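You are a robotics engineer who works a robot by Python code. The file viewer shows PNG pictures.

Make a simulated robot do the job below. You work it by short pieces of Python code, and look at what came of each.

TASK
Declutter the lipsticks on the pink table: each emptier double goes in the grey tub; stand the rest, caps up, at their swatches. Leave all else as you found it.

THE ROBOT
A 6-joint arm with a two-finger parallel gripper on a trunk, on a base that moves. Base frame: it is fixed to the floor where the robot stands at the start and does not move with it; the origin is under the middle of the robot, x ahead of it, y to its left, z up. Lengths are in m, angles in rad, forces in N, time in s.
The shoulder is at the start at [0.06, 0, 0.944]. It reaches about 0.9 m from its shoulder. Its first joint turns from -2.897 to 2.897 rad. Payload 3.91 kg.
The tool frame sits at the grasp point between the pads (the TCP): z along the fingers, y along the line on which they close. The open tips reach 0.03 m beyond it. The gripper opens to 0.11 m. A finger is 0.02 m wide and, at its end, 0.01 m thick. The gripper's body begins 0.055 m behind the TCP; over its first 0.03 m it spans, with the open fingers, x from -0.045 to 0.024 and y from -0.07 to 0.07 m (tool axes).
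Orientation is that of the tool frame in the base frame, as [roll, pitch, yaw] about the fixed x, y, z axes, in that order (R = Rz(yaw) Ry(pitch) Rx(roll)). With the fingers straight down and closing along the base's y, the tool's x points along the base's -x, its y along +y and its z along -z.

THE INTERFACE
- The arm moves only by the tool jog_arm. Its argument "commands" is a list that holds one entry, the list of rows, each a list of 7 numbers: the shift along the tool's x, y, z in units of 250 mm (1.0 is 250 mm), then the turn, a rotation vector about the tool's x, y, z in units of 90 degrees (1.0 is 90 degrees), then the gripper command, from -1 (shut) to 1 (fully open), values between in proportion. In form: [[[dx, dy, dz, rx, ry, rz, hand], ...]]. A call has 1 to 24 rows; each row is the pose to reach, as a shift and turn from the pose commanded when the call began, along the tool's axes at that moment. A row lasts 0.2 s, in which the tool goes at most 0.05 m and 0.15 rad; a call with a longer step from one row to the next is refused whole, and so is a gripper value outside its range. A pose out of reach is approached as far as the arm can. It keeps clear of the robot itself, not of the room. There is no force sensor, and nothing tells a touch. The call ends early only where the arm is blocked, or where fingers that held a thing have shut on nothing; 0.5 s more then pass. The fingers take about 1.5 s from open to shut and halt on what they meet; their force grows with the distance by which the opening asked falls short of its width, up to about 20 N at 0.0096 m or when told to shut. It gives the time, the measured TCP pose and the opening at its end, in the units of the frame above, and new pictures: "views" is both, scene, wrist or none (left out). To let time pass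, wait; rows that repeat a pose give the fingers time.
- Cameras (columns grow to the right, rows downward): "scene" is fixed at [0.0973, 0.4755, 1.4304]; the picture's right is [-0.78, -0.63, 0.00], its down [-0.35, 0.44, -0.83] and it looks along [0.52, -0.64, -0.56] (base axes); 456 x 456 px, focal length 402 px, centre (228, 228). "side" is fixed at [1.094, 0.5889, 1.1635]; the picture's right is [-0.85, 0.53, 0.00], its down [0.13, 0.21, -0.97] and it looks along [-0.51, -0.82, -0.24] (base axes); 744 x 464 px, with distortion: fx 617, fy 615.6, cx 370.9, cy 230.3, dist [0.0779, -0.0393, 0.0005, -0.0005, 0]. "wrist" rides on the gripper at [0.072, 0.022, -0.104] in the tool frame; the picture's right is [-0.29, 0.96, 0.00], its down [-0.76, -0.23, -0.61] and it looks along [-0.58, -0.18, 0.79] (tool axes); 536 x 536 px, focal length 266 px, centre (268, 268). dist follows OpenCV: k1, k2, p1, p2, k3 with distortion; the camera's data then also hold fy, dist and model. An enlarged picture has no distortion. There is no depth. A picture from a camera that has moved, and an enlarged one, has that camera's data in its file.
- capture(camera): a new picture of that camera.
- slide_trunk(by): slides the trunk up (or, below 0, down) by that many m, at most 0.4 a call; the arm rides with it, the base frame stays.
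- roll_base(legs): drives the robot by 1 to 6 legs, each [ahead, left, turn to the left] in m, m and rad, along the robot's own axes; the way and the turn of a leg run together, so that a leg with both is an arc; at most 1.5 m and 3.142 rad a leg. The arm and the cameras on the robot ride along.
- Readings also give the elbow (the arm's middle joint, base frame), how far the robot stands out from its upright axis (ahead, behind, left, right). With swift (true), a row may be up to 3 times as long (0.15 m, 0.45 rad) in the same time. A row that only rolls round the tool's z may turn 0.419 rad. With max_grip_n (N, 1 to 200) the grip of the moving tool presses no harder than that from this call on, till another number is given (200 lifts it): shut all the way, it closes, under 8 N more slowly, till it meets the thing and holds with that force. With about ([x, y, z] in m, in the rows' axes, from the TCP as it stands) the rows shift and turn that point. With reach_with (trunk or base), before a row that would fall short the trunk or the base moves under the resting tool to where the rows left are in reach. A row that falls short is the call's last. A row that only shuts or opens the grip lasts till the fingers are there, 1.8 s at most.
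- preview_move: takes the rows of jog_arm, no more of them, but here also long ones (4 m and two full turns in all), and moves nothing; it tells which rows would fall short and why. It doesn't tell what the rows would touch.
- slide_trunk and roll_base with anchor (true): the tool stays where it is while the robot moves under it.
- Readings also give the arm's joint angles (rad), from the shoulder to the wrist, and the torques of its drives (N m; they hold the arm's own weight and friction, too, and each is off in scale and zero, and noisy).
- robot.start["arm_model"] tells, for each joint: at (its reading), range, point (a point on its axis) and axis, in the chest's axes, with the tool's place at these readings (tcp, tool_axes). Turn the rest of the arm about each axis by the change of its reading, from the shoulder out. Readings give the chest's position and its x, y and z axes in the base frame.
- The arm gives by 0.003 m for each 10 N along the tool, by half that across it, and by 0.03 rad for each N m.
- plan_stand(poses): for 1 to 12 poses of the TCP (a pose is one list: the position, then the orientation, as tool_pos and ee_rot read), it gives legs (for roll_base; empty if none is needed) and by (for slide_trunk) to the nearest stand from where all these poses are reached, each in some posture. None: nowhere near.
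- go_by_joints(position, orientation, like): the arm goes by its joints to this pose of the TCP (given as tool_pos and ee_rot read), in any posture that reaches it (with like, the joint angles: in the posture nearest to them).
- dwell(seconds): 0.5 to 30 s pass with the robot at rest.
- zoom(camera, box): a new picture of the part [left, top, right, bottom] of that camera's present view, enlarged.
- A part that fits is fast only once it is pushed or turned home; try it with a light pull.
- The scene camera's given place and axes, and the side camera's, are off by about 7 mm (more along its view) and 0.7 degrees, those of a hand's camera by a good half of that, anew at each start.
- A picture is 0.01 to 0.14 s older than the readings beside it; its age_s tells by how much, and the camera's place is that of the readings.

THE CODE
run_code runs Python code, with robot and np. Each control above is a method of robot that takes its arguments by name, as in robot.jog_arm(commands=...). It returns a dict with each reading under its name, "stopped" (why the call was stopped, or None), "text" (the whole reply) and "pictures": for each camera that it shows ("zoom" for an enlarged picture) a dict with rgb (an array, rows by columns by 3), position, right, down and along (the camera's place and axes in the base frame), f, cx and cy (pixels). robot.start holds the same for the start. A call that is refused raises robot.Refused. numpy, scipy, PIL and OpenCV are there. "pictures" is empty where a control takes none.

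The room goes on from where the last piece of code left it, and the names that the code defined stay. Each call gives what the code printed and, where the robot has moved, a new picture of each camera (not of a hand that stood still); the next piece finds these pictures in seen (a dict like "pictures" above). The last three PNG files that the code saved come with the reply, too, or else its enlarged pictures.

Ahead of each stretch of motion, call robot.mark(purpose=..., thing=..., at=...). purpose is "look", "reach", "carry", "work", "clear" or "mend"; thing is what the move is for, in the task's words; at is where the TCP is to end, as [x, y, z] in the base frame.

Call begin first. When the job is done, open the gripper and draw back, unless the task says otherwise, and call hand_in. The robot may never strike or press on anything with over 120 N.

Request:
begin()

```text
The code runs in /workdir/runs/start0.
t: 0.0
tool_pos: [0.2792, -0.368, 1.0473]
ee_rot: [-3.141, -0.001, -3.141]
finger_gap: 0.1099
joint angles: [1.035, 0.342, 0.0, 1.269, 0.0, 1.531, -1.035]
joint torques: [-1.79, -13.43, 0.51, -5.42, -0.05, -0.17, 0.05]
elbow: [0.11, -0.0817, 1.2961]
trunk travel left (down, up): [-0.384, 0.206]
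robot x, y, heading: [-0.0019, 0.0008, -0.003]
stands out: [0.332, 0.296, 0.296, 0.439]
chest position: [0.0009, -0.0006, 0.9444]
chest axes: [[1.0, 0.0, -0.0002], [0.0, 1.0, 0.0003], [0.0002, -0.0003, 1.0]]
at 0 s; pictures: scene, wrist, side
```

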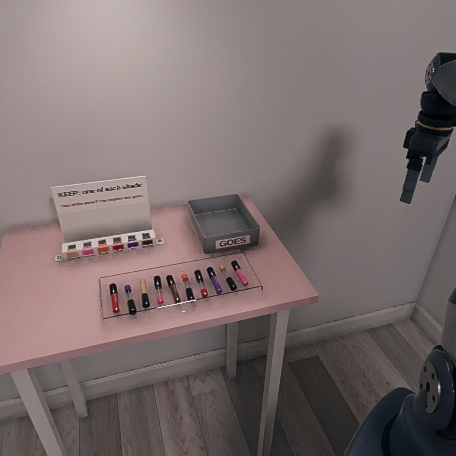

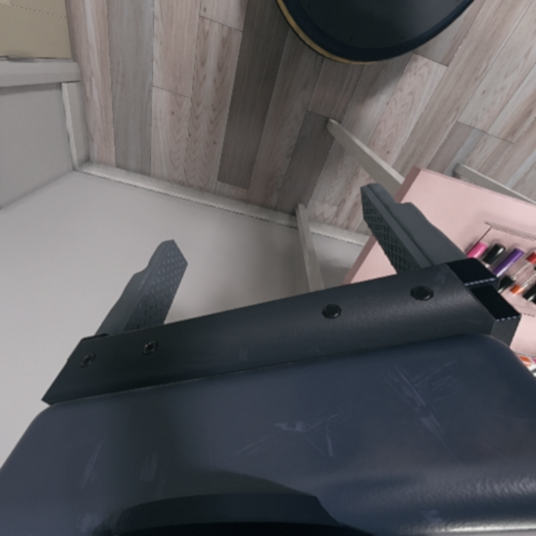

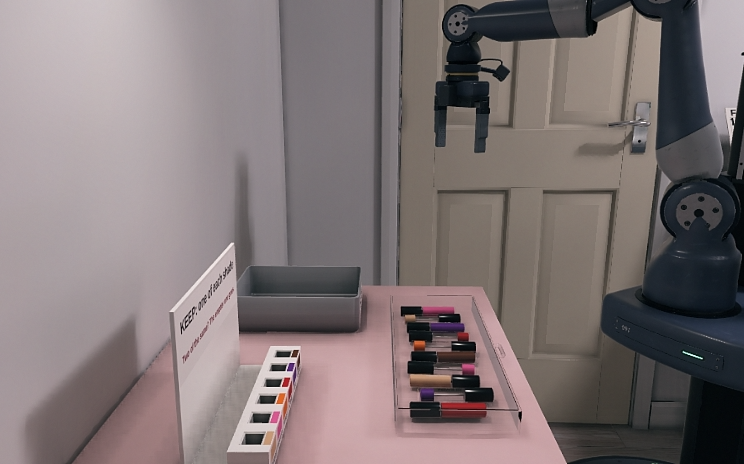

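```python
from PIL import Image
import json
def sv(p,n): Image.fromarray(np.asarray(p['rgb']).astype(np.uint8)).save(n)
print({k:v for k,v in robot.start.items() if k not in('pictures','text')})
z1=robot.zoom(camera='scene',box=[90,200,270,380])['pictures']['zoom']; sv(z1,'a.png')
z2=robot.zoom(camera='scene',box=[40,160,180,300])['pictures']['zoom']; sv(z2,'b.png')
z3=robot.zoom(camera='side',box=[370,285,540,445])['pictures']['zoom']; sv(z3,'c.png')
for z in (z1,z2,z3): print({k:(v if k!='rgb' else v.shape) for k,v in z.items()})
```

```text
{'stopped': None, 't': 0.0, 'tool_pos': [0.2792, -0.368, 1.0473], 'ee_rot': [-3.141, -0.001, -3.141], 'finger_gap': 0.1099, 'joint angles': [1.035, 0.342, 0.0, 1.269, 0.0, 1.531, -1.035], 'joint torques': [-1.79, -13.43, 0.51, -5.42, -0.05, -0.17, 0.05], 'elbow': [0.11, -0.0817, 1.2961], 'trunk travel left (down, up)': [-0.384, 0.206], 'robot x, y, heading': [-0.0019, 0.0008, -0.003], 'stands out': [0.332, 0.296, 0.296, 0.439], 'chest position': [0.0009, -0.0006, 0.9444], 'chest axes': [[1.0, 0.0, -0.0002], [0.0, 1.0, 0.0003], [0.0002, -0.0003, 1.0]], 'arm_model': {'at': [1.03428, 0.34226, 0.0, 1.26833, 0.0, 1.531, -1.03428], 'range': [[-2.86234, 2.86234], [-1.46608, 2.05949], [0.0, 0.0], [0.03491, 2.6529], [-2.86234, 2.86234], [-2.00713, 2.00713], [-3.00197, 3.00197]], 'point': [[0.0599, 0.0002, -0.1655], [0.0599, 0.0003, 0.0002], [0.0786, -0.0312, 0.103], [0.1078, -0.0804, 0.3532], [0.1621, -0.1717, 0.3189], [0.2788, -0.3679, 0.3099], [0.2788, -0.3679, 0.2399]], 'axis': [[0.0002, -0.0003, -1.0], [0.8595, 0.5111, 0.0], [0.0, 0.0, 0.0], [0.8595, 0.5111, 0.0], [0.5107, -0.8588, -0.0395], [0.8595, 0.5111, -0.0001], [0.0001, -0.0003, -1.0]], 'slides': [False, False, False, False, False, False, False], 'tcp': [0.2788, -0.368, 0.1049],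 'tool_axes': [[-1.0, 0.0001, -0.0001], [0.0001, 1.0, -0.0003], [0.0001, -0.0003, -1.0]]}}
{'position': array([0.0973, 0.4755, 1.4304]), 'right': array([-0.7769, -0.6296,  0.    ]), 'down': array([-0.3526,  0.4351, -0.8285]), 'along': array([ 0.5216, -0.6437, -0.5601]), 'f': 1018.7, 'cx': 349.6, 'cy': 70.9, 'age_s': 0.043, 'rgb': (456, 456, 3)}
{'position': array([0.0973, 0.4755, 1.4304]), 'right': array([-0.7769, -0.6296,  0.    ]), 'down': array([-0.3526,  0.4351, -0.8285]), 'along': array([ 0.5216, -0.6437, -0.5601]), 'f': 1309.7, 'cx': 612.3, 'cy': 221.5, 'age_s': 0.043, 'rgb': (456, 456, 3)}
{'position': array([1.094 , 0.5889, 1.1635]), 'right': array([-0.8479,  0.5302,  0.    ]), 'down': array([ 0.1293,  0.2067, -0.9698]), 'along': array([-0.5142, -0.8223, -0.2438]), 'f': 1795.4, 'cx': 128.6, 'cy': -158.7, 'age_s': 0.03, 'rgb': (462, 744, 3)}
at 0 s; pictures: a.png, b.png, c.png
```

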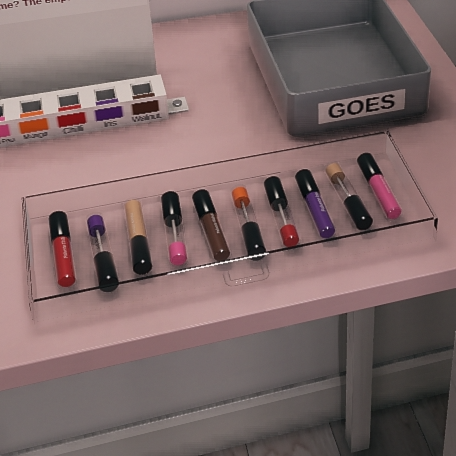

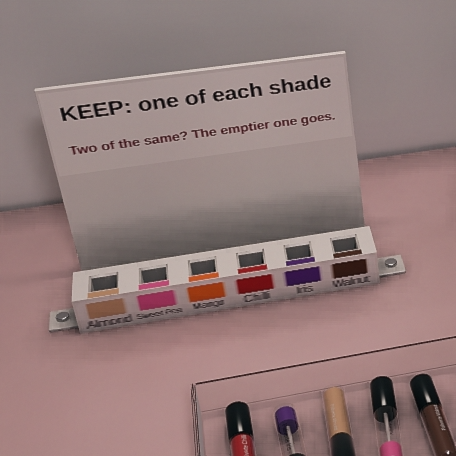

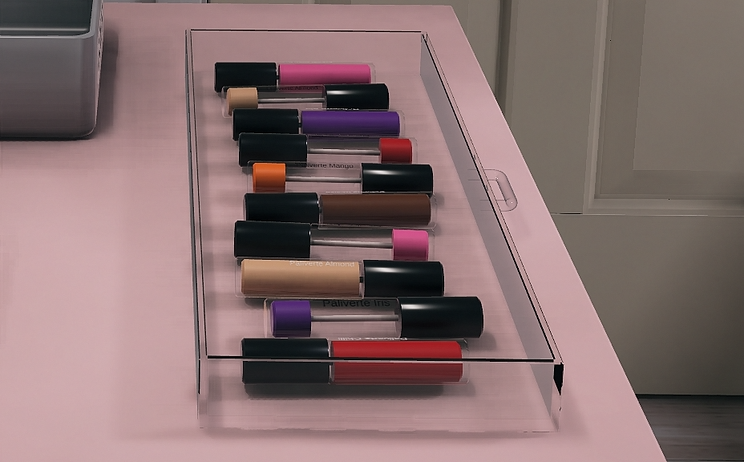

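```python
def Z(cam,box,n=None):
    z=robot.zoom(camera=cam,box=box)['pictures']['zoom']
    if n: sv(z,n)
    return z
def mosaic(ims,n,cols=2):
    h=max(i.shape[0] for i in ims); w=max(i.shape[1] for i in ims)
    rows=(len(ims)+cols-1)//cols
    M=np.zeros((h*rows,w*cols,3),np.uint8)
    for k,i in enumerate(ims):
        M[(k//cols)*h:(k//cols)*h+i.shape[0],(k%cols)*w:(k%cols)*w+i.shape[1]]=i
    Image.fromarray(M).save(n)
zs=[Z('scene',b) for b in ([95,255,171,331],[145,248,221,324],[195,235,271,311],[50,210,126,286])]
mosaic([z['rgb'] for z in zs],'a.png')
z4=Z('side',[400,350,530,440],'b.png')
z5=Z('side',[180,335,380,464],'c.png')
```

```text
at 0 s; pictures: a.png, b.png, c.png
```

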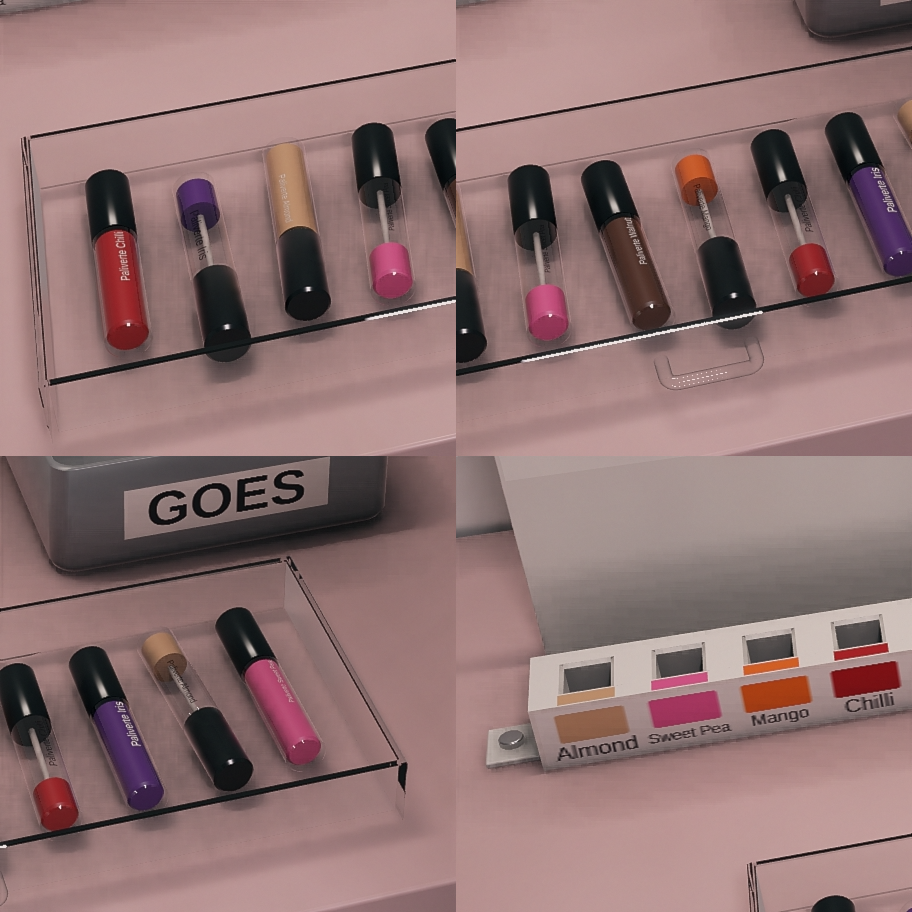

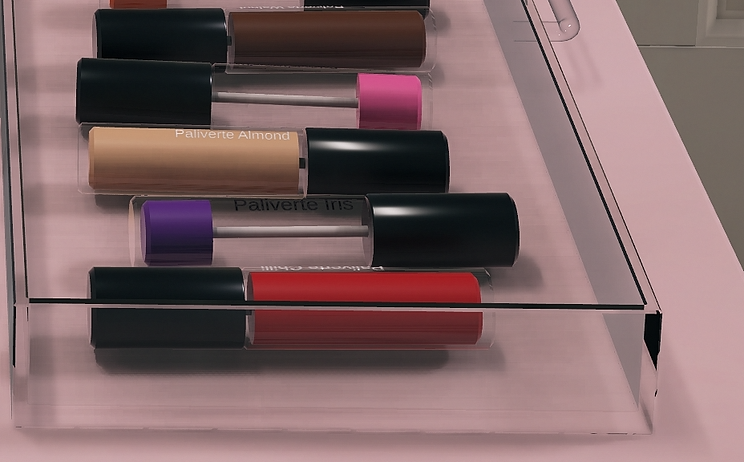

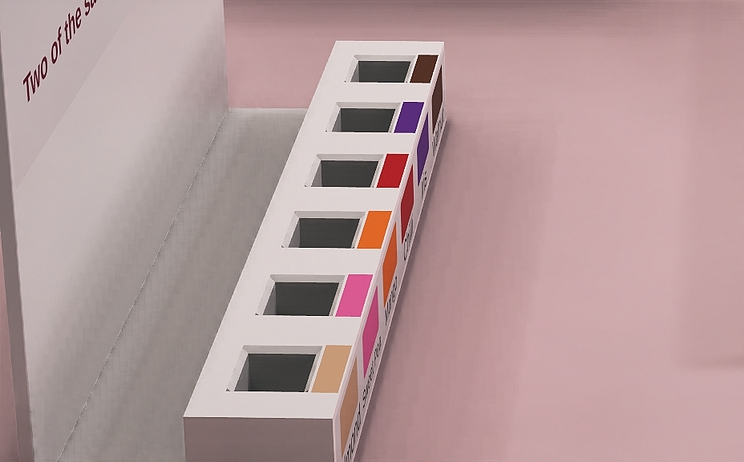

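```python
def ray(p,u,v):
    d=np.array(p['along'])+np.array(p['right'])*(u-p['cx'])/p['f']+np.array(p['down'])*(v-p['cy'])/p.get('fy',p['f'])
    return np.array(p['position']),d/np.linalg.norm(d)
def tri(*rays):
    A=np.zeros((3,3));b=np.zeros(3)
    for o,d in rays:
        M=np.eye(3)-np.outer(d,d);A+=M;b+=M@o
    x=np.linalg.solve(A,b)
    return x,[np.linalg.norm(np.cross(x-o,d)) for o,d in rays]
def onz(r,z):
    o,d=r; return o+d*(z-o[2])/d[2]
np.set_printoptions(precision=4,suppress=True,linewidth=150)
P={'tray back-left top':(ray(zs[0],24,138),ray(z4,14,308)),
'tray front-left top':(ray(zs[0],42,385),ray(z4,660,312)),
'tray back-right top':(ray(zs[2],290,557-456),ray(z3,187,30)),
'tray front-right top':(ray(zs[2],406,763-456),ray(z3,425,32)),
'red cap end':(ray(zs[0],106,183),ray(z4,90,308)),
'red bottom':(ray(zs[0],128,338),ray(z4,492,309)),
'pink cap end':(ray(zs[2],232,620-456),ray(z3,215,76)),
'pink bottom':(ray(zs[2],307,755-456),ray(z3,375,76)),
'almond hole':(ray(zs[3],587-456,676-456),ray(z5,274,368)),
'pea hole':(ray(zs[3],679-456,661-456),ray(z5,302,295)),
'walnut hole':(ray(z2,345,244),ray(z5,381,69)),
'rack top front left':(ray(zs[3],529-456,711-456),ray(z5,333,418)),
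'rack top back left':(ray(zs[3],531-456,658-456),ray(z5,184,417)),
}
for k,r in P.items(): 
    x,e=tri(*r); print(k,x,np.array(e))
S=robot.start['pictures']
print({k:v for k,v in S['side'].items() if k!='rgb'})
print({k:v for k,v in S['wrist'].items() if k!='rgb'})
for k,r in {'table FR':(ray(S['scene'],318,295),ray(S['side'],483,287)),'sign TL':(ray(S['scene'],51,187),ray(S['side'],173,310)),'sign TR':(ray(S['scene'],146,176),ray(S['side'],234,242)),
 'tub FL':(ray(S['scene'],204,238),ray(S['side'],360,297)),'tub FR':(ray(S['scene'],260,228),ray(S['side'],360,267)),'tub BR':(ray(S['scene'],238,194),ray(S['side'],248,266))}.items():
    x,e=tri(*r); print(k,x,np.array(e))
```

```text
tray back-left top [0.766  0.1167 0.8245] [0.0043 0.0043]
tray front-left top [0.657  0.1879 0.8242] [0.0055 0.0055]
tray back-right top [ 0.5746 -0.1758  0.82  ] [0.0059 0.0059]
tray front-right top [ 0.4652 -0.1045  0.819 ] [0.0069 0.0069]
red cap end [0.7374 0.1034 0.8088] [0.0045 0.0045]
red bottom [0.6657 0.1486 0.8086] [0.0049 0.0049]
pink cap end [ 0.5788 -0.1423  0.8052] [0.006 0.006]
pink bottom [ 0.5058 -0.0973  0.8046] [0.0066 0.0066]
almond hole [0.9118 0.0915 0.8294] [0.0032 0.0032]
pea hole [0.8915 0.0608 0.8289] [0.0031 0.0031]
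walnut hole [ 0.8114 -0.0636  0.8261] [0.004 0.004]
rack top front left [0.9078 0.1209 0.8301] [0.0029 0.0029]
rack top back left [0.9395 0.1001 0.8301] [0.0027 0.0027]
{'position': array([1.094 , 0.5889, 1.1635]), 'right': array([-0.8479,  0.5302,  0.    ]), 'down': array([ 0.1293,  0.2067, -0.9698]), 'along': array([-0.5142, -0.8223, -0.2438]), 'f': 617.0, 'cx': 370.9, 'cy': 230.3, 'fy': 615.6, 'dist': array([ 0.0779, -0.0393,  0.0005, -0.0005,  0.    ]), 'model': 'radial', 'age_s': 0.03}
{'position': array([ 0.2065, -0.3475,  1.1512]), 'right': array([0.2896, 0.9572, 0.0014]), 'down': array([ 0.7596, -0.2307,  0.6082]), 'along': array([ 0.5824, -0.175 , -0.7939]), 'f': 266.2, 'cx': 268.0, 'cy': 268.0, 'age_s': 0.046}
table FR [ 0.3667 -0.1878  0.79  ] [0.0073 0.0073]
sign TL [0.974  0.075  0.9669] [0. 0.]
sign TR [ 0.8491 -0.1169  0.9635] [0.0022 0.0022]
tub FL [ 0.6619 -0.1267  0.8497] [0.0051 0.0051]
tub FR [ 0.5828 -0.2575  0.8459] [0.006 0.006]
tub BR [ 0.7397 -0.365   0.8453] [0.0057 0.0057]
at 0 s; pictures: none, as the robot has not moved
```

```python
g1=Z('side',[400,50,560,160],'a.png')
g2=Z('scene',[376,130,456,210]); g3=Z('scene',[376,80,456,160]); mosaic([g2['rgb'],g3['rgb']],'b.png')
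w1=Z('wrist',[90,225,210,345]); w2=Z('wrist',[345,170,465,290]); mosaic([w1['rgb'],w2['rgb']],'c.png')
```

```text
at 0 s; pictures: a.png, b.png, c.png
```

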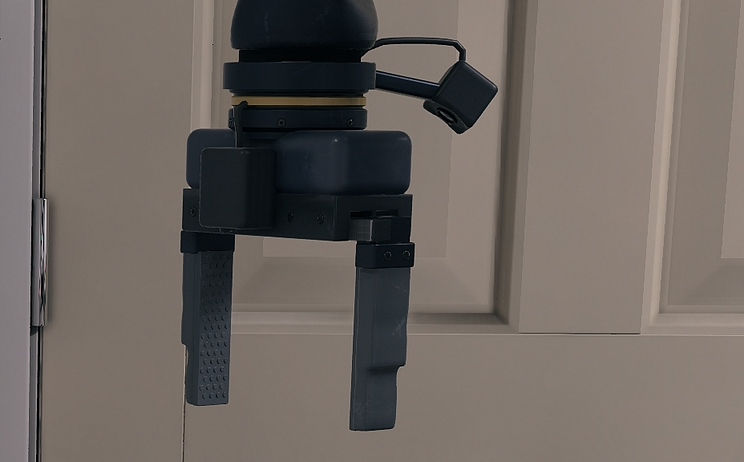

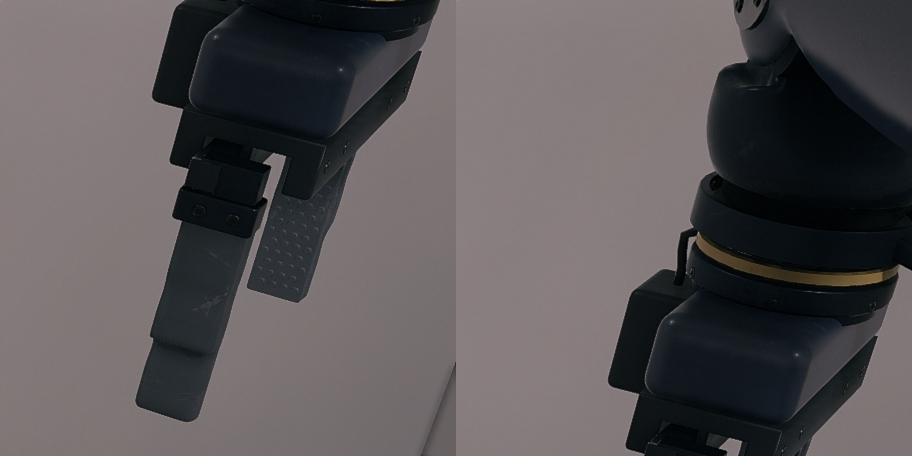

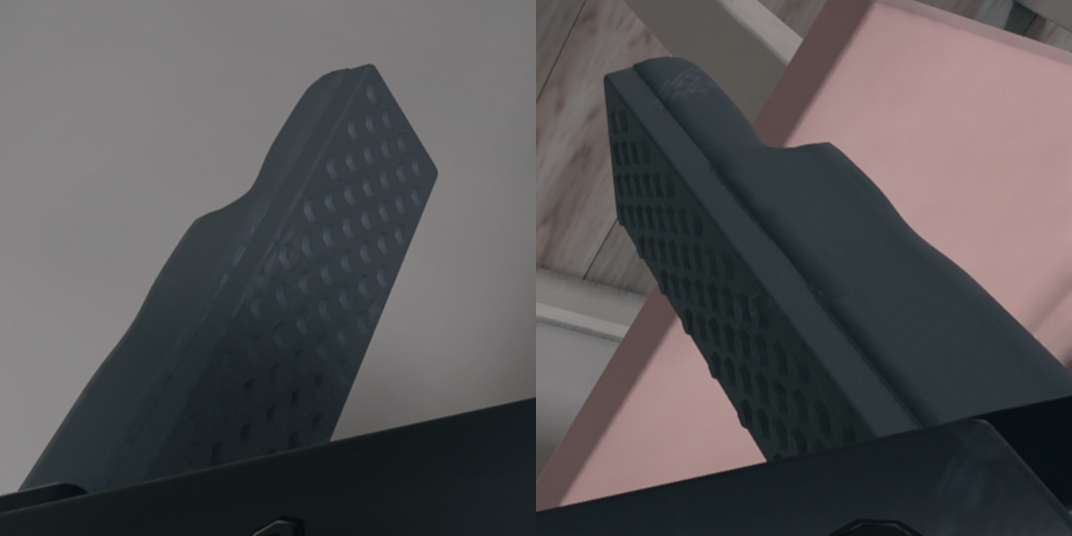

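```python
from scipy.spatial.transform import Rotation as Rot, Slerp
from scipy.optimize import least_squares
import cv2
am=robot.start['arm_model']
Q0=np.array(am['at']);RNG=np.array(am['range']);PT=np.array(am['point']);AX=np.array(am['axis'])
TCP0=np.array(am['tcp']);TA=np.array(am['tool_axes']).T
JI=[0,1,3,4,5,6]
def rv(v):
    return cv2.Rodrigues(np.asarray(v,float))[0]
def fk(q,jac=False):
    R=np.eye(3);t=np.zeros(3);axs=[];pts=[]
    for i in JI:
        ax=AX[i]/np.linalg.norm(AX[i])
        axs.append(R@ax);pts.append(R@PT[i]+t)
        Ri=rv(ax*(q[i]-Q0[i])); ti=PT[i]-Ri@PT[i]
        t=R@ti+t;R=R@Ri
    p=R@TCP0+t
    if jac:
        axs=np.array(axs);pts=np.array(pts)
        return p,R@TA,np.vstack([np.cross(axs,p-pts).T,axs.T]),pts
    return p,R@TA
def ik(p,R,q,it=40):
    q=np.array(q,float)
    for _ in range(it):
        pp,RR,J,pts=fk(q,True)
        e=np.r_[p-pp,cv2.Rodrigues(R@RR.T)[0].ravel()]
        if np.abs(e).max()<2e-4: break
        dq=J.T@np.linalg.solve(J@J.T+1e-4*np.eye(6),e)
        m=np.abs(dq).max()
        if m>0.3:dq*=0.3/m
        q[JI]+=dq
    return q,np.linalg.norm(e)
def proj(p,X):
    d=np.atleast_2d(X)-p['position'];z=d@p['along']
    return np.c_[p['cx']+p['f']*(d@p['right'])/z,p['cy']+p.get('fy',p['f'])*(d@p['down'])/z]
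def pose(r): return np.array(r['tool_pos']),Rot.from_euler('xyz',r['ee_rot']).as_matrix()
def padc(gap): return np.array([[sx*0.01,sy*gap/2,0.03] for sy in(-1,1) for sx in (1,-1)])
p0,R0=pose(robot.start)
C=p0+padc(0.11)@R0.T
for n,z in dict(g1=g1,g2=g2,w1=w1,w2=w2).items(): print(n,proj(z,C).round(1).tolist())
# sharp stitched pictures of the work area
def stitch(cam,box,tile,F):
    base=robot.capture(camera=cam)['pictures'][cam]
    k=F/base['f'];W=int((box[2]-box[0])*k);H=int((box[3]-box[1])*k)
    out=dict(position=base['position'],right=base['right'],down=base['down'],along=base['along'],f=F,cx=(base['cx']-box[0])*k,cy=(base['cy']-box[1])*k)
    M=np.zeros((H,W,3),np.uint8)
    h,w=base['rgb'].shape[:2]
    tw,th=tile
    nx=max(1,int(np.ceil((box[2]-box[0]-8)/(tw-8))));ny=max(1,int(np.ceil((box[3]-box[1]-8)/(th-8))))
    for x in np.linspace(box[0],max(box[0],box[2]-tw),nx):
        for y in np.linspace(box[1],max(box[1],box[3]-th),ny):
            x=int(min(x,w-tw));y=int(min(y,h-th))
            z=Z(cam,[x,y,x+tw,y+th]);s=F/z['f']
            A=np.array([[s,0,out['cx']-.5-s*(z['cx']-.5)],[0,s,out['cy']-.5-s*(z['cy']-.5)]])
            I=cv2.warpAffine(np.asarray(z['rgb'],np.uint8),A,(W,H),flags=cv2.INTER_CUBIC)
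            m=np.zeros(z['rgb'].shape[:2],np.uint8);m[2:-2,2:-2]=255
            m=cv2.warpAffine(m,A,(W,H))>250
            M[m]=I[m]
    out['rgb']=M;out['cam']=cam
    return out
SC0=stitch('scene',[40,165,330,335],(76,76),2412)
SD0=stitch('side',[160,235,560,464],(124,77),3700)
sv(SC0,'a.png');sv(SD0,'b.png')
print(SC0['rgb'].shape,SD0['rgb'].shape)
```

```text
g1 [[243.1, 406.3], [211.4, 408.8], [394.1, 429.3], [361.2, 432.2]]
g2 [[257.7, 280.0], [205.9, 265.4], [160.4, 388.7], [105.4, 371.7]]
w1 [[381.0, 67.4], [451.0, 183.7], [1238.1, -171.6], [1249.8, -21.4]]
w2 [[-758.0, 313.0], [-688.0, 429.3], [99.1, 74.0], [110.8, 224.2]]
(1019, 1739, 3) (1373, 2398, 3)
at 0 s; pictures: a.png
```

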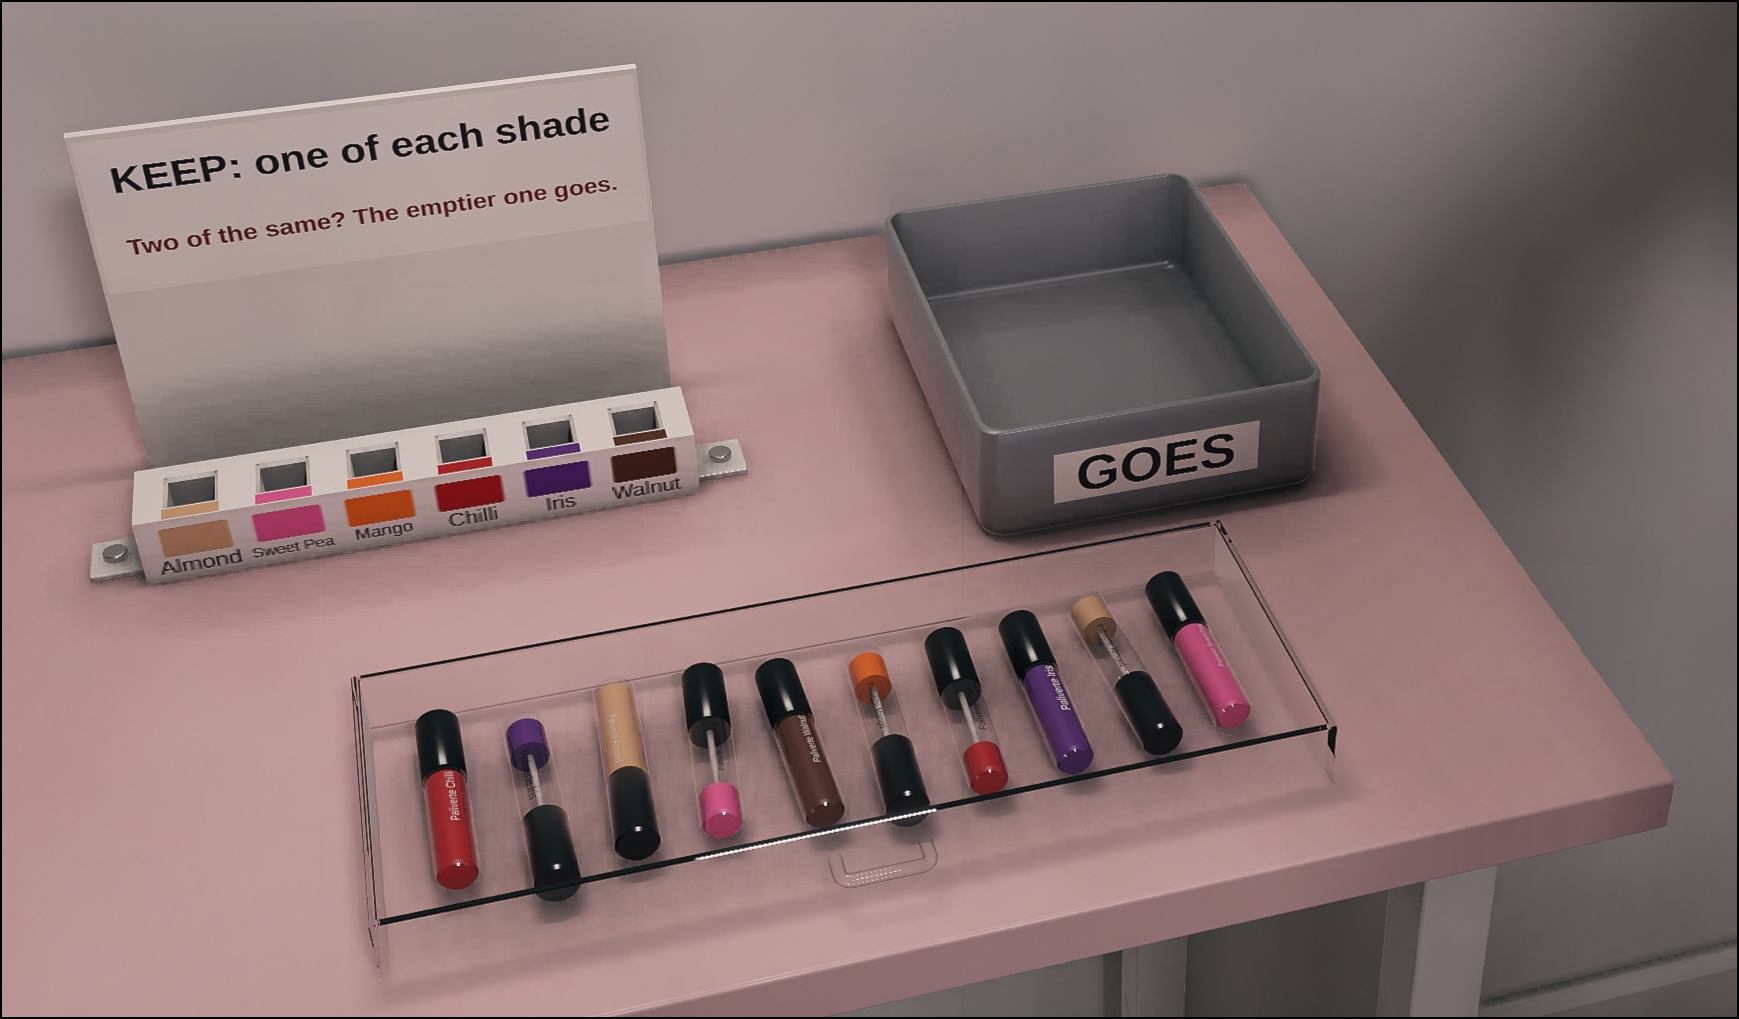

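View /workdir/runs/start0/b.png

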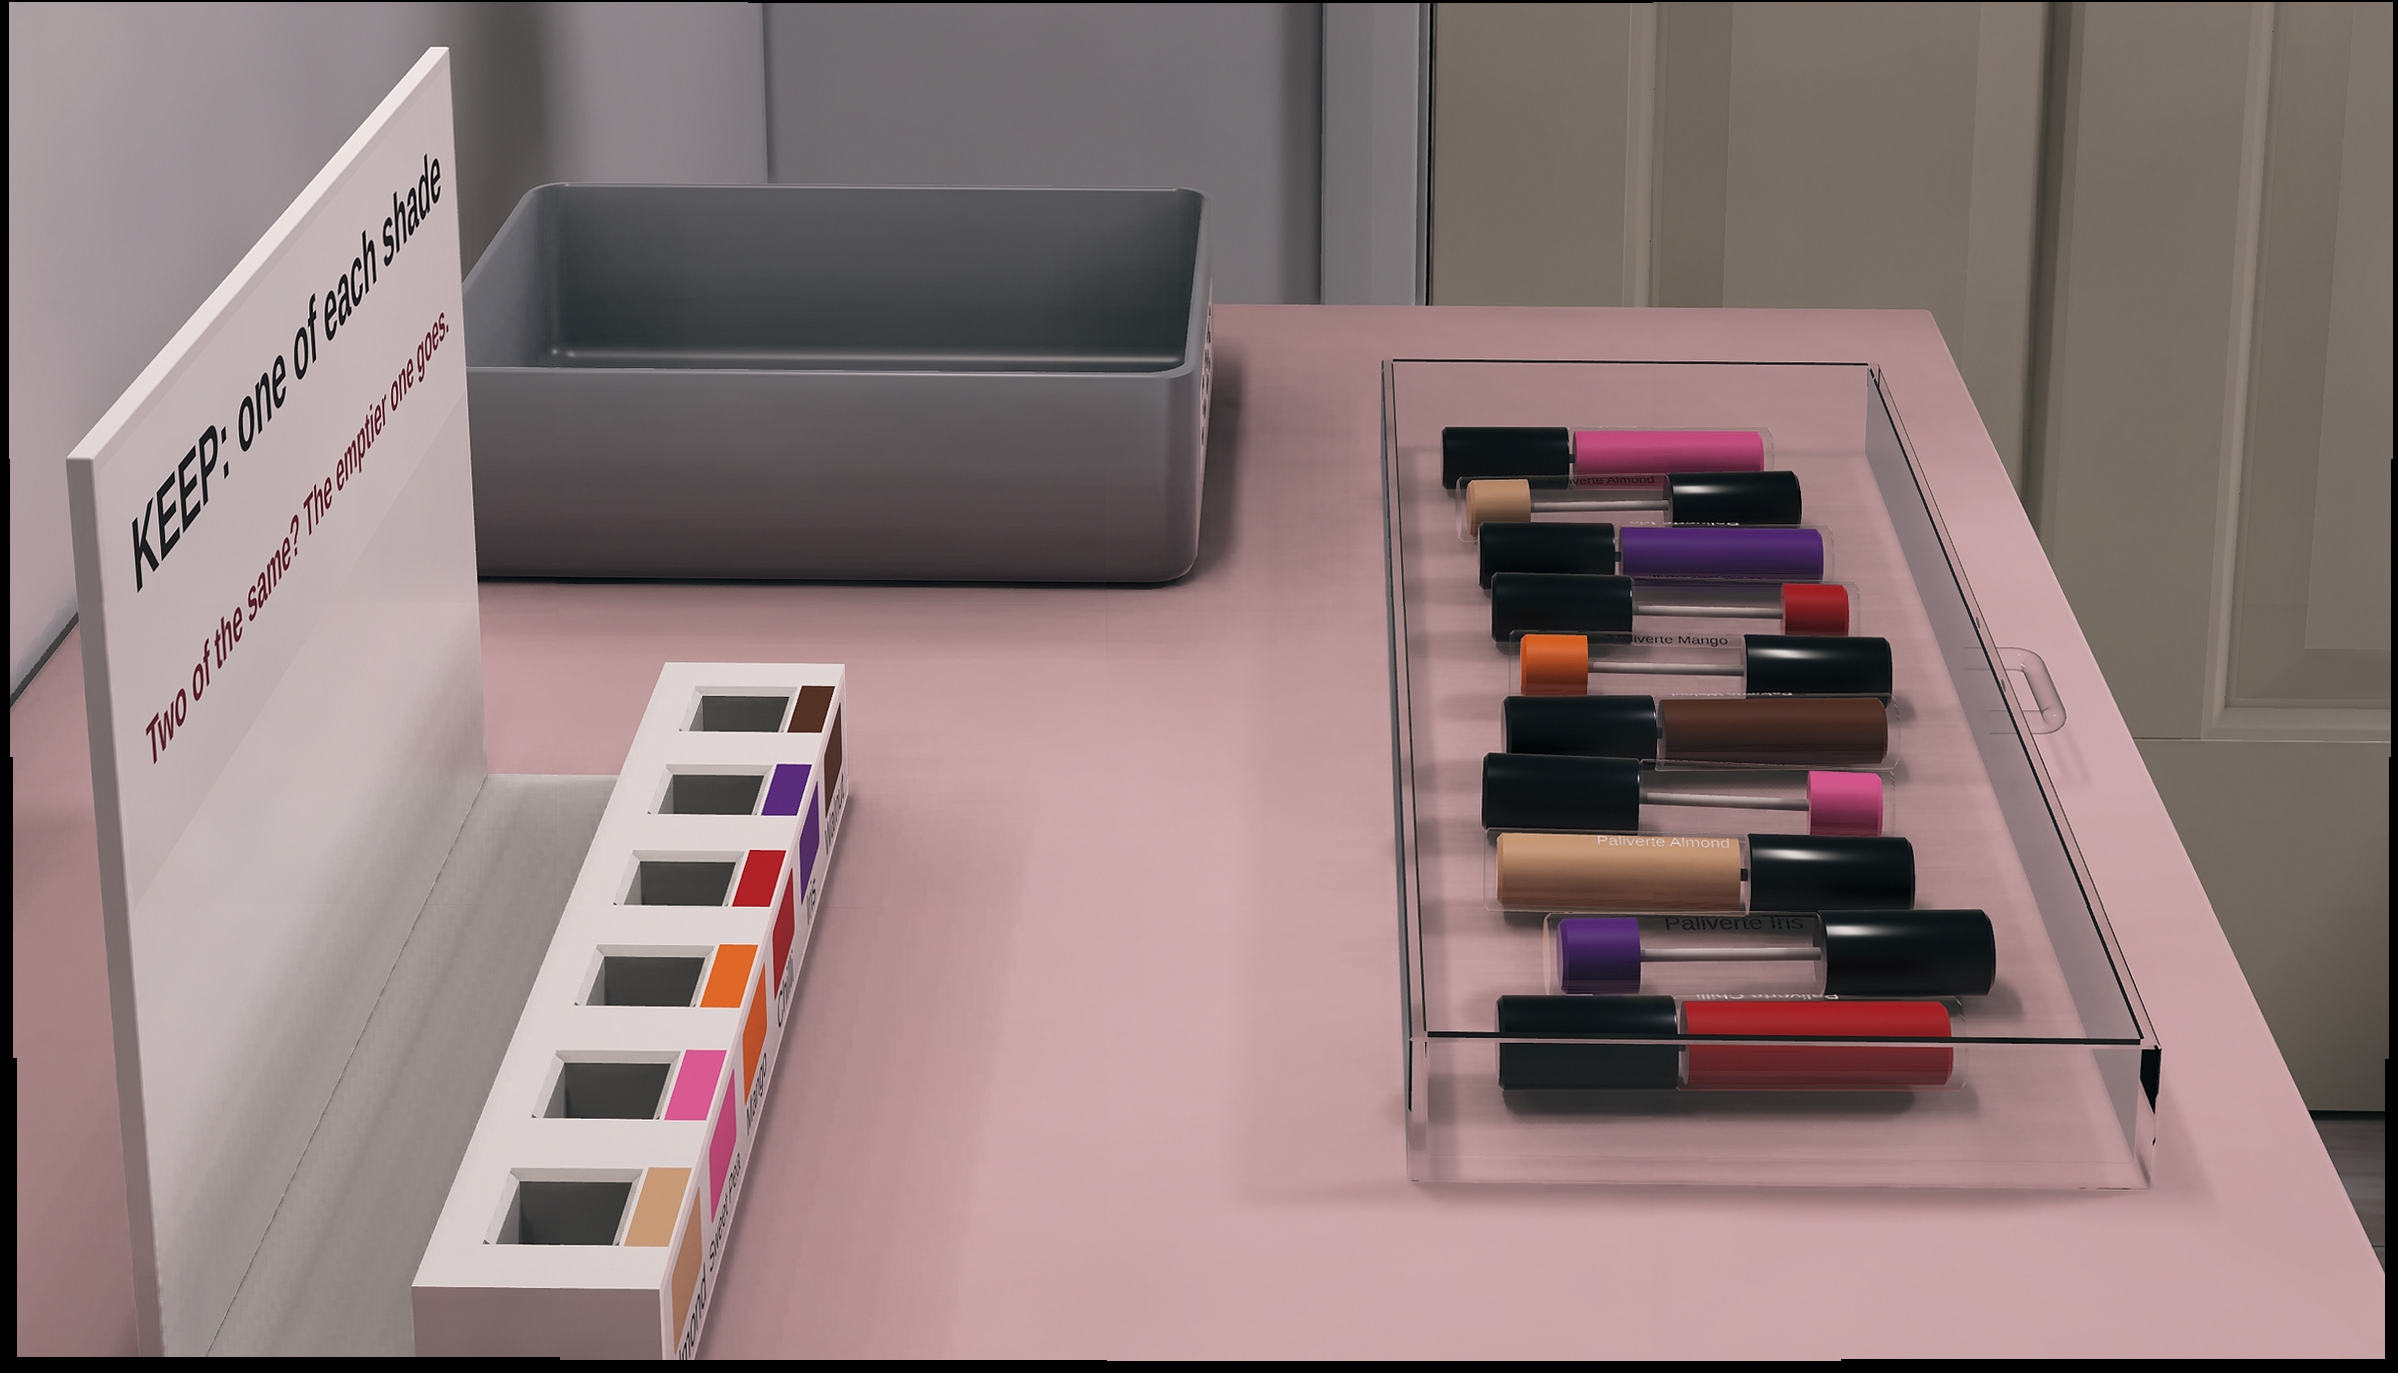

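```python
def blob(p,u,v,tol=22,r=70):
    I=cv2.GaussianBlur(np.asarray(p['rgb'],np.uint8),(3,3),0).astype(float)
    x0,y0=max(0,u-r),max(0,v-r);sub=I[y0:v+r,x0:u+r]
    c=I[v-1:v+2,u-1:u+2].mean((0,1))
    m=(np.linalg.norm(sub-c,axis=2)<tol).astype(np.uint8)
    n,l,st,ce=cv2.connectedComponentsWithStats(m,connectivity=4);k=l[v-y0,u-x0]
    return ce[k]+[x0+.5,y0+.5],st[k,4]
OBS=[] # cam, picture meta, point name or known xyz, uv, sigma
def meta(p): return {k:v for k,v in p.items() if k!='rgb'}
def ob(cam,p,name,uv,s=1.0): OBS.append((cam,meta(p),name,np.array(uv,float),s))
for n,a,b,s in [('sLF',(65,138),(93,460),1),('sLB',(64,133),(66,459),1),('sRF',(636,69),(448,47),1),('sRB',(635,64),(431,46),1),
 ('rBL',(135,472),(412,1286),1),('rFL',(132,525),(660,1289),1),('rBR',(681,387),(665,662),1),('rFR',(694,435),(844,664),1),
 ('tBL',(352,678),(1408,1043),2),('tFL',(371,927),(2161,1049),2),('tBR',(1221,520),(1382,359),2),('tFR',(1337,727),(1880,364),2),('TFR',(1674,780),(1929,310),2)]:
    ob('scene',SC0,n,a,s);ob('side',SD0,n,b,s)
for i,(a,b) in enumerate([((190,510),(658,1206)),((283,495),(696,1085)),((375,480),(728,976)),((465,465),(758,878)),((553,451),(787,790)),((640,437),(811,709))]):
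    ca,na=blob(SC0,*a,tol=22 if i==0 else 40);cb,nb=blob(SD0,*b,tol=30 if i==0 else 40);print(ca,na,cb,nb)
    ob('scene',SC0,'st%d'%i,ca,.6);ob('side',SD0,'st%d'%i,cb,.6)
ob('scene',SC0,'TBR',(1247,182),2)
ob('side',g1,C[0],(228,403),2);ob('side',g1,C[1],(198,405),2);ob('side',g1,C[3],(350,429),3)
ob('scene',g2,C[0],(298,302),2);ob('scene',g2,C[1],(247,287),2)
ob('wrist',w1,C[0],(372,63),3);ob('wrist',w1,C[1],(439,174),3);ob('wrist',w2,C[2],(68,75),3);ob('wrist',w2,C[3],(81,220),3)
COR={c:np.zeros(6) for c in('scene','side','wrist')}
def cor(p,cam,x=None):
    x=COR[cam] if x is None else x
    B=np.array([p['right'],p['down'],p['along']]).T
    B2=B@rv(x[3:]);o=dict(p);o['position']=np.array(p['position'])+B@x[:3]
    o['right'],o['down'],o['along']=B2.T
    return o
PTS={}
def ba(verbose=True):
    names=sorted({o[2] for o in OBS if isinstance(o[2],str)})
    for n in names:
        if n not in PTS:
            rs=[ray(o[1],*o[3]) for o in OBS if isinstance(o[2],str) and o[2]==n]
            PTS[n]=tri(*rs)[0] if len(rs)>1 else onz(rs[0],0.79)
    cams=list(COR)
    def res(x):
        cs={c:x[6*i:6*i+6] for i,c in enumerate(cams)};X={n:x[18+3*i:21+3*i] for i,n in enumerate(names)}
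        r=[]
        for c,p,n,uv,s in OBS: r+=list((proj(cor(p,c,cs[c]),X[n] if isinstance(n,str) else n)[0]-uv)/s)
        for c in cams:
            k=.55 if c=='wrist' else 1
            r+=list(cs[c]/(k*np.array([.006,.006,.01,.01,.01,.01])))
        for g in (['sLF','sLB','sRF','sRB'],['rBL','rFL','rBR','rFR']+['st%d'%i for i in range(6)],['tBL','tFL','tBR','tFR'],['TFR','TBR']):
            z=np.array([X[n][2] for n in g]);r+=list((z-z.mean())/.0002)
        for i in range(1,5): r+=list((X['st%d'%i]-X['st0']-(X['st5']-X['st0'])*i/5)/.0001)
        for k in 'rt':
            r+=list((X[k+'BL']-X[k+'FL']-X[k+'BR']+X[k+'FR'])/.0004)
            u=X[k+'BL']-X[k+'BR'];r.append((X[k+'BL']-X[k+'FL'])@u/np.linalg.norm(u)/.0004)
        return np.array(r)
    x0=np.r_[np.concatenate([COR[c] for c in cams]),np.concatenate([PTS[n] for n in names])]
    s=least_squares(res,x0,x_scale=.001,loss='soft_l1',f_scale=2,max_nfev=25)
    sd=np.sqrt(np.diag(np.linalg.inv(s.jac.T@s.jac)))
    for i,c in enumerate(cams): COR[c]=s.x[6*i:6*i+6]; print(c,COR[c],sd[6*i:6*i+6])
    for i,n in enumerate(names):
        PTS[n]=s.x[18+3*i:21+3*i]
        if verbose: print(n,PTS[n],sd[18+3*i:21+3*i])
    print('cost',s.cost,len(s.fun)-len(x0))
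    for i,o in enumerate(OBS):
        if np.abs(s.fun[2*i:2*i+2]).max()>2: print('res',i,o[0],o[2],s.fun[2*i:2*i+2]*o[4])
ba()
```

```text
[189.9123 510.2105] 456 [ 658.1805 1207.2275] 3361
[283.2569 495.1013] 469 [ 695.5991 1085.5345] 2815
[374.8251 480.3596] 406 [729.2025 976.4866] 2309
[465.0632 465.7211] 380 [759.3355 878.6218] 1963
[553.4253 451.518 ] 388 [786.6606 790.1278] 1706
[640.0908 437.5678] 369 [811.2799 709.5383] 1463
scene [-0.0045  0.0031  0.0207  0.0094 -0.0004 -0.0135] [0.0043 0.0029 0.0059 0.0033 0.0039 0.0024]
side [ 0.0008 -0.0009 -0.0038 -0.0027  0.0044 -0.001 ] [0.0047 0.0018 0.0084 0.001  0.0036 0.0031]
wrist [ 0.0023  0.0009 -0.0034 -0.0009  0.0014 -0.0007] [0.0009 0.0009 0.0006 0.0053 0.0052 0.0032]
TBR [ 0.7709 -0.4458  0.7971] [0.0042 0.0039 0.0017]
TFR [ 0.372  -0.1824  0.7971] [0.0013 0.002  0.0017]
rBL [0.9376 0.0978 0.8285] [0.0045 0.0044 0.0017]
rBR [ 0.8143 -0.0908  0.8284] [0.0036 0.0032 0.0017]
rFL [0.9056 0.1188 0.8285] [0.0043 0.0044 0.0017]
rFR [ 0.7824 -0.0698  0.8284] [0.0034 0.0032 0.0016]
sLB [0.9735 0.0743 0.9641] [0.0047 0.0043 0.0013]
sLF [0.9702 0.0761 0.9639] [0.0046 0.0043 0.0013]
sRB [ 0.8502 -0.114   0.9641] [0.0037 0.0031 0.0013]
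sRF [ 0.8473 -0.1119  0.964 ] [0.0037 0.0031 0.0013]
st0 [0.897  0.0981 0.8285] [0.0042 0.0043 0.0017]
st1 [0.8772 0.0678 0.8285] [0.0041 0.0041 0.0017]
st2 [0.8574 0.0375 0.8284] [0.0039 0.0039 0.0016]
st3 [0.8376 0.0072 0.8284] [0.0038 0.0037 0.0016]
st4 [ 0.8177 -0.0231  0.8284] [0.0036 0.0035 0.0016]
st5 [ 0.7979 -0.0534  0.8284] [0.0035 0.0033 0.0016]
tBL [0.7641 0.1158 0.8253] [0.0035 0.0041 0.0015]
tBR [ 0.5769 -0.1698  0.8254] [0.0021 0.0023 0.0015]
tFL [0.6545 0.1874 0.8254] [0.0031 0.0043 0.0015]
tFR [ 0.4675 -0.098   0.8254] [0.0017 0.0024 0.0015]
cost 9.920919963354446 76
at 0 s; pictures: none, as the robot has not moved
```

```python
NAMES=['Chilli','Iris low','Almond','Sweet Pea low','Walnut','Mango','Chilli low','Iris','Almond low','Sweet Pea']
CAPS=[1,-1,-1,1,1,-1,1,1,-1,1]
seedcap=[(432,740),(550,840),(632,810),(698,690),(775,685),(898,770),(940,655),(1018,640),(1145,708),(1165,595)]
seedcol=[(445,840),(525,730),(620,705),(720,800),(815,790),(868,665),(985,755),(1062,735),(1090,607),(1215,685)]
sidecap=[(1496,1680,995),(1822,1996,909),(1749,1916,836),(1482,1640,754),(1501,1657,695),(1744,1892,635),(1492,1633,573),(1479,1615,522),(1669,1802,472),(1441,1570,427)]
def seg(m,seed,k=9):
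    m=cv2.morphologyEx(m.astype(np.uint8),cv2.MORPH_OPEN,cv2.getStructuringElement(cv2.MORPH_ELLIPSE,(k,k)))
    n,l=cv2.connectedComponents(m,connectivity=4)
    assert l[seed[1],seed[0]]>0
    y,x=np.nonzero(l==l[seed[1],seed[0]]);return cv2.convexHull(np.c_[x,y].astype(np.int32))[:,0]+.5
I=SC0['rgb'];G=cv2.GaussianBlur(I,(3,3),0).astype(float);V=I.copy()
HC=[];HB=[]
for i in range(10):
    dark=cv2.morphologyEx((G[...,0]<72).astype(np.uint8),cv2.MORPH_CLOSE,np.ones((7,7),np.uint8))
    HC.append(seg(dark,seedcap[i],15))
    u,v=seedcol[i];ch=G/(G.sum(2,keepdims=True)+1);c=ch[v-2:v+3,u-2:u+3].mean((0,1));bg=ch[880:900,480:500].mean((0,1))
    t=(ch-bg)@(c-bg)/((c-bg)@(c-bg))
    m=cv2.morphologyEx(((t>.5)&(G.sum(2)>100)).astype(np.uint8),cv2.MORPH_CLOSE,np.ones((3,3),np.uint8))
    HB.append(seg(m,seedcol[i],11))
    for h in(HC[-1],HB[-1]): cv2.polylines(V,[h.astype(np.int32)],True,(0,255,0),1)
Image.fromarray(V[540:930,380:1290]).resize((1820,780),Image.BICUBIC).save('a.png')
UP=np.array([0,0,1.])
def cyl(e,d,s0,s1,r,ch=.001,n=48):
    u=np.cross(d,UP if abs(d[2])<.9 else [1,0,0]);u/=np.linalg.norm(u);w=np.cross(d,u);th=np.linspace(0,2*np.pi,n,endpoint=False)
    c=np.outer(np.cos(th),u)+np.outer(np.sin(th),w)
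    return np.vstack([e+d*s+c*rr for s,rr in((s0,r-ch),(s0+ch,r),(s1-ch,r),(s1,r-ch))])
def fitsticks():
    sc=cor(SC0,'scene');sd=cor(SD0,'side')
    def res(x):
        z,r,Lc,rb,Lb=x[:5];o=[]
        for i in range(10):
            e=np.r_[x[5+3*i:7+3*i],z];y=x[7+3*i];d=-CAPS[i]*np.array([np.cos(y),np.sin(y),0])
            a=proj(sc,[e,e+d*.05]);an=np.arctan2(*(a[0]-a[1])[::-1])
            th=an+np.radians([-90,-80,-45,0,45,80,90]);D=np.c_[np.cos(th),np.sin(th)].T
            cp=cyl(e,d,0,Lc,r)
            o+=list((proj(sc,cp)@D).max(0)-(HC[i]@D).max(0))
            o+=list(((proj(sc,cyl(e,d,Lb-.015,Lb,rb))@-D).max(0)-(HB[i]@-D).max(0))*.7)
            s=proj(sd,cp);o+=list((np.array([s[:,0].min(),s[:,0].max(),s[:,1].min()])-sidecap[i])*.7)
        return np.array(o)
    x0=[.809,.009,.033,.008,.085]
    for i in range(10): x0+=list(onz(ray(sc,*seedcap[i]),.809)[:2]+CAPS[i]*.016*np.array([.836,-.548]))+[-.58]
    s=least_squares(res,x0,x_scale=.001,loss='soft_l1');x=s.x
    print('z r Lc rb Lb',x[:5],'rms',s.fun.std())
    return [dict(name=NAMES[i],end=np.r_[x[5+3*i:7+3*i],x[0]],yaw=x[7+3*i],cap=CAPS[i]) for i in range(10)]
ST=fitsticks()
YAW=np.radians(-33.2);A=np.array([np.cos(YAW),np.sin(YAW),0]);B=np.array([-np.sin(YAW),np.cos(YAW),0]);T=np.array([A,B,UP])
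def showst():
  for s in ST:
    d=-s['cap']*np.array([np.cos(s['yaw']),np.sin(s['yaw']),0])
    print(s['name'].ljust(14),'cap end',T@s['end'],'foot',T@(s['end']+d*.088),round(np.degrees(s['yaw']-YAW),1))
showst()
for n in PTS: print(n,T@PTS[n])
```

```text
z r Lc rb Lb [0.8095 0.008  0.0321 0.0068 0.0822] rms 1.6491265469808893
Chilli         cap end [0.5586 0.4881 0.8095] foot [0.4706 0.4866 0.8095] 1.0
Iris low       cap end [0.4626 0.4541 0.8095] foot [0.5505 0.4575 0.8095] 2.2
Almond         cap end [0.4735 0.4254 0.8095] foot [0.5615 0.4228 0.8095] -1.7
Sweet Pea low  cap end [0.5573 0.3894 0.8095] foot [0.4695 0.3956 0.8095] -4.0
Walnut         cap end [0.5519 0.3625 0.8095] foot [0.464  0.3589 0.8095] 2.4
Mango          cap end [0.4642 0.3302 0.8095] foot [0.5521 0.3277 0.8095] -1.7
Chilli low     cap end [0.5515 0.2959 0.8095] foot [0.4636 0.299  0.8095] -2.1
Iris           cap end [0.5533 0.2658 0.8095] foot [0.4653 0.2658 0.8095] 0.0
Almond low     cap end [0.472  0.2318 0.8095] foot [0.5598 0.2371 0.8095] 3.5
Sweet Pea      cap end [0.5603 0.2032 0.8095] foot [0.4723 0.2016 0.8095] 1.0
TBR [0.8892 0.0491 0.7971]
TFR [0.4111 0.0511 0.7971]
rBL [0.731  0.5952 0.8285]
rBR [0.7311 0.3699 0.8284]
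rFL [0.6927 0.5952 0.8285]
rFR [0.6929 0.37   0.8284]
sLB [0.7739 0.5952 0.9641]
sLF [0.7701 0.5949 0.9639]
sRB [0.7738 0.3702 0.9641]
sRF [0.7703 0.3704 0.964 ]
st0 [0.6968 0.5733 0.8285]
st1 [0.6969 0.5371 0.8285]
st2 [0.6969 0.5009 0.8284]
st3 [0.6969 0.4647 0.8284]
st4 [0.6969 0.4285 0.8284]
st5 [0.6969 0.3923 0.8284]
tBL [0.5759 0.5153 0.8253]
tBR [0.5757 0.1739 0.8254]
tFL [0.4451 0.5152 0.8254]
tFR [0.4448 0.1739 0.8254]
at 0 s; pictures: a.png
```

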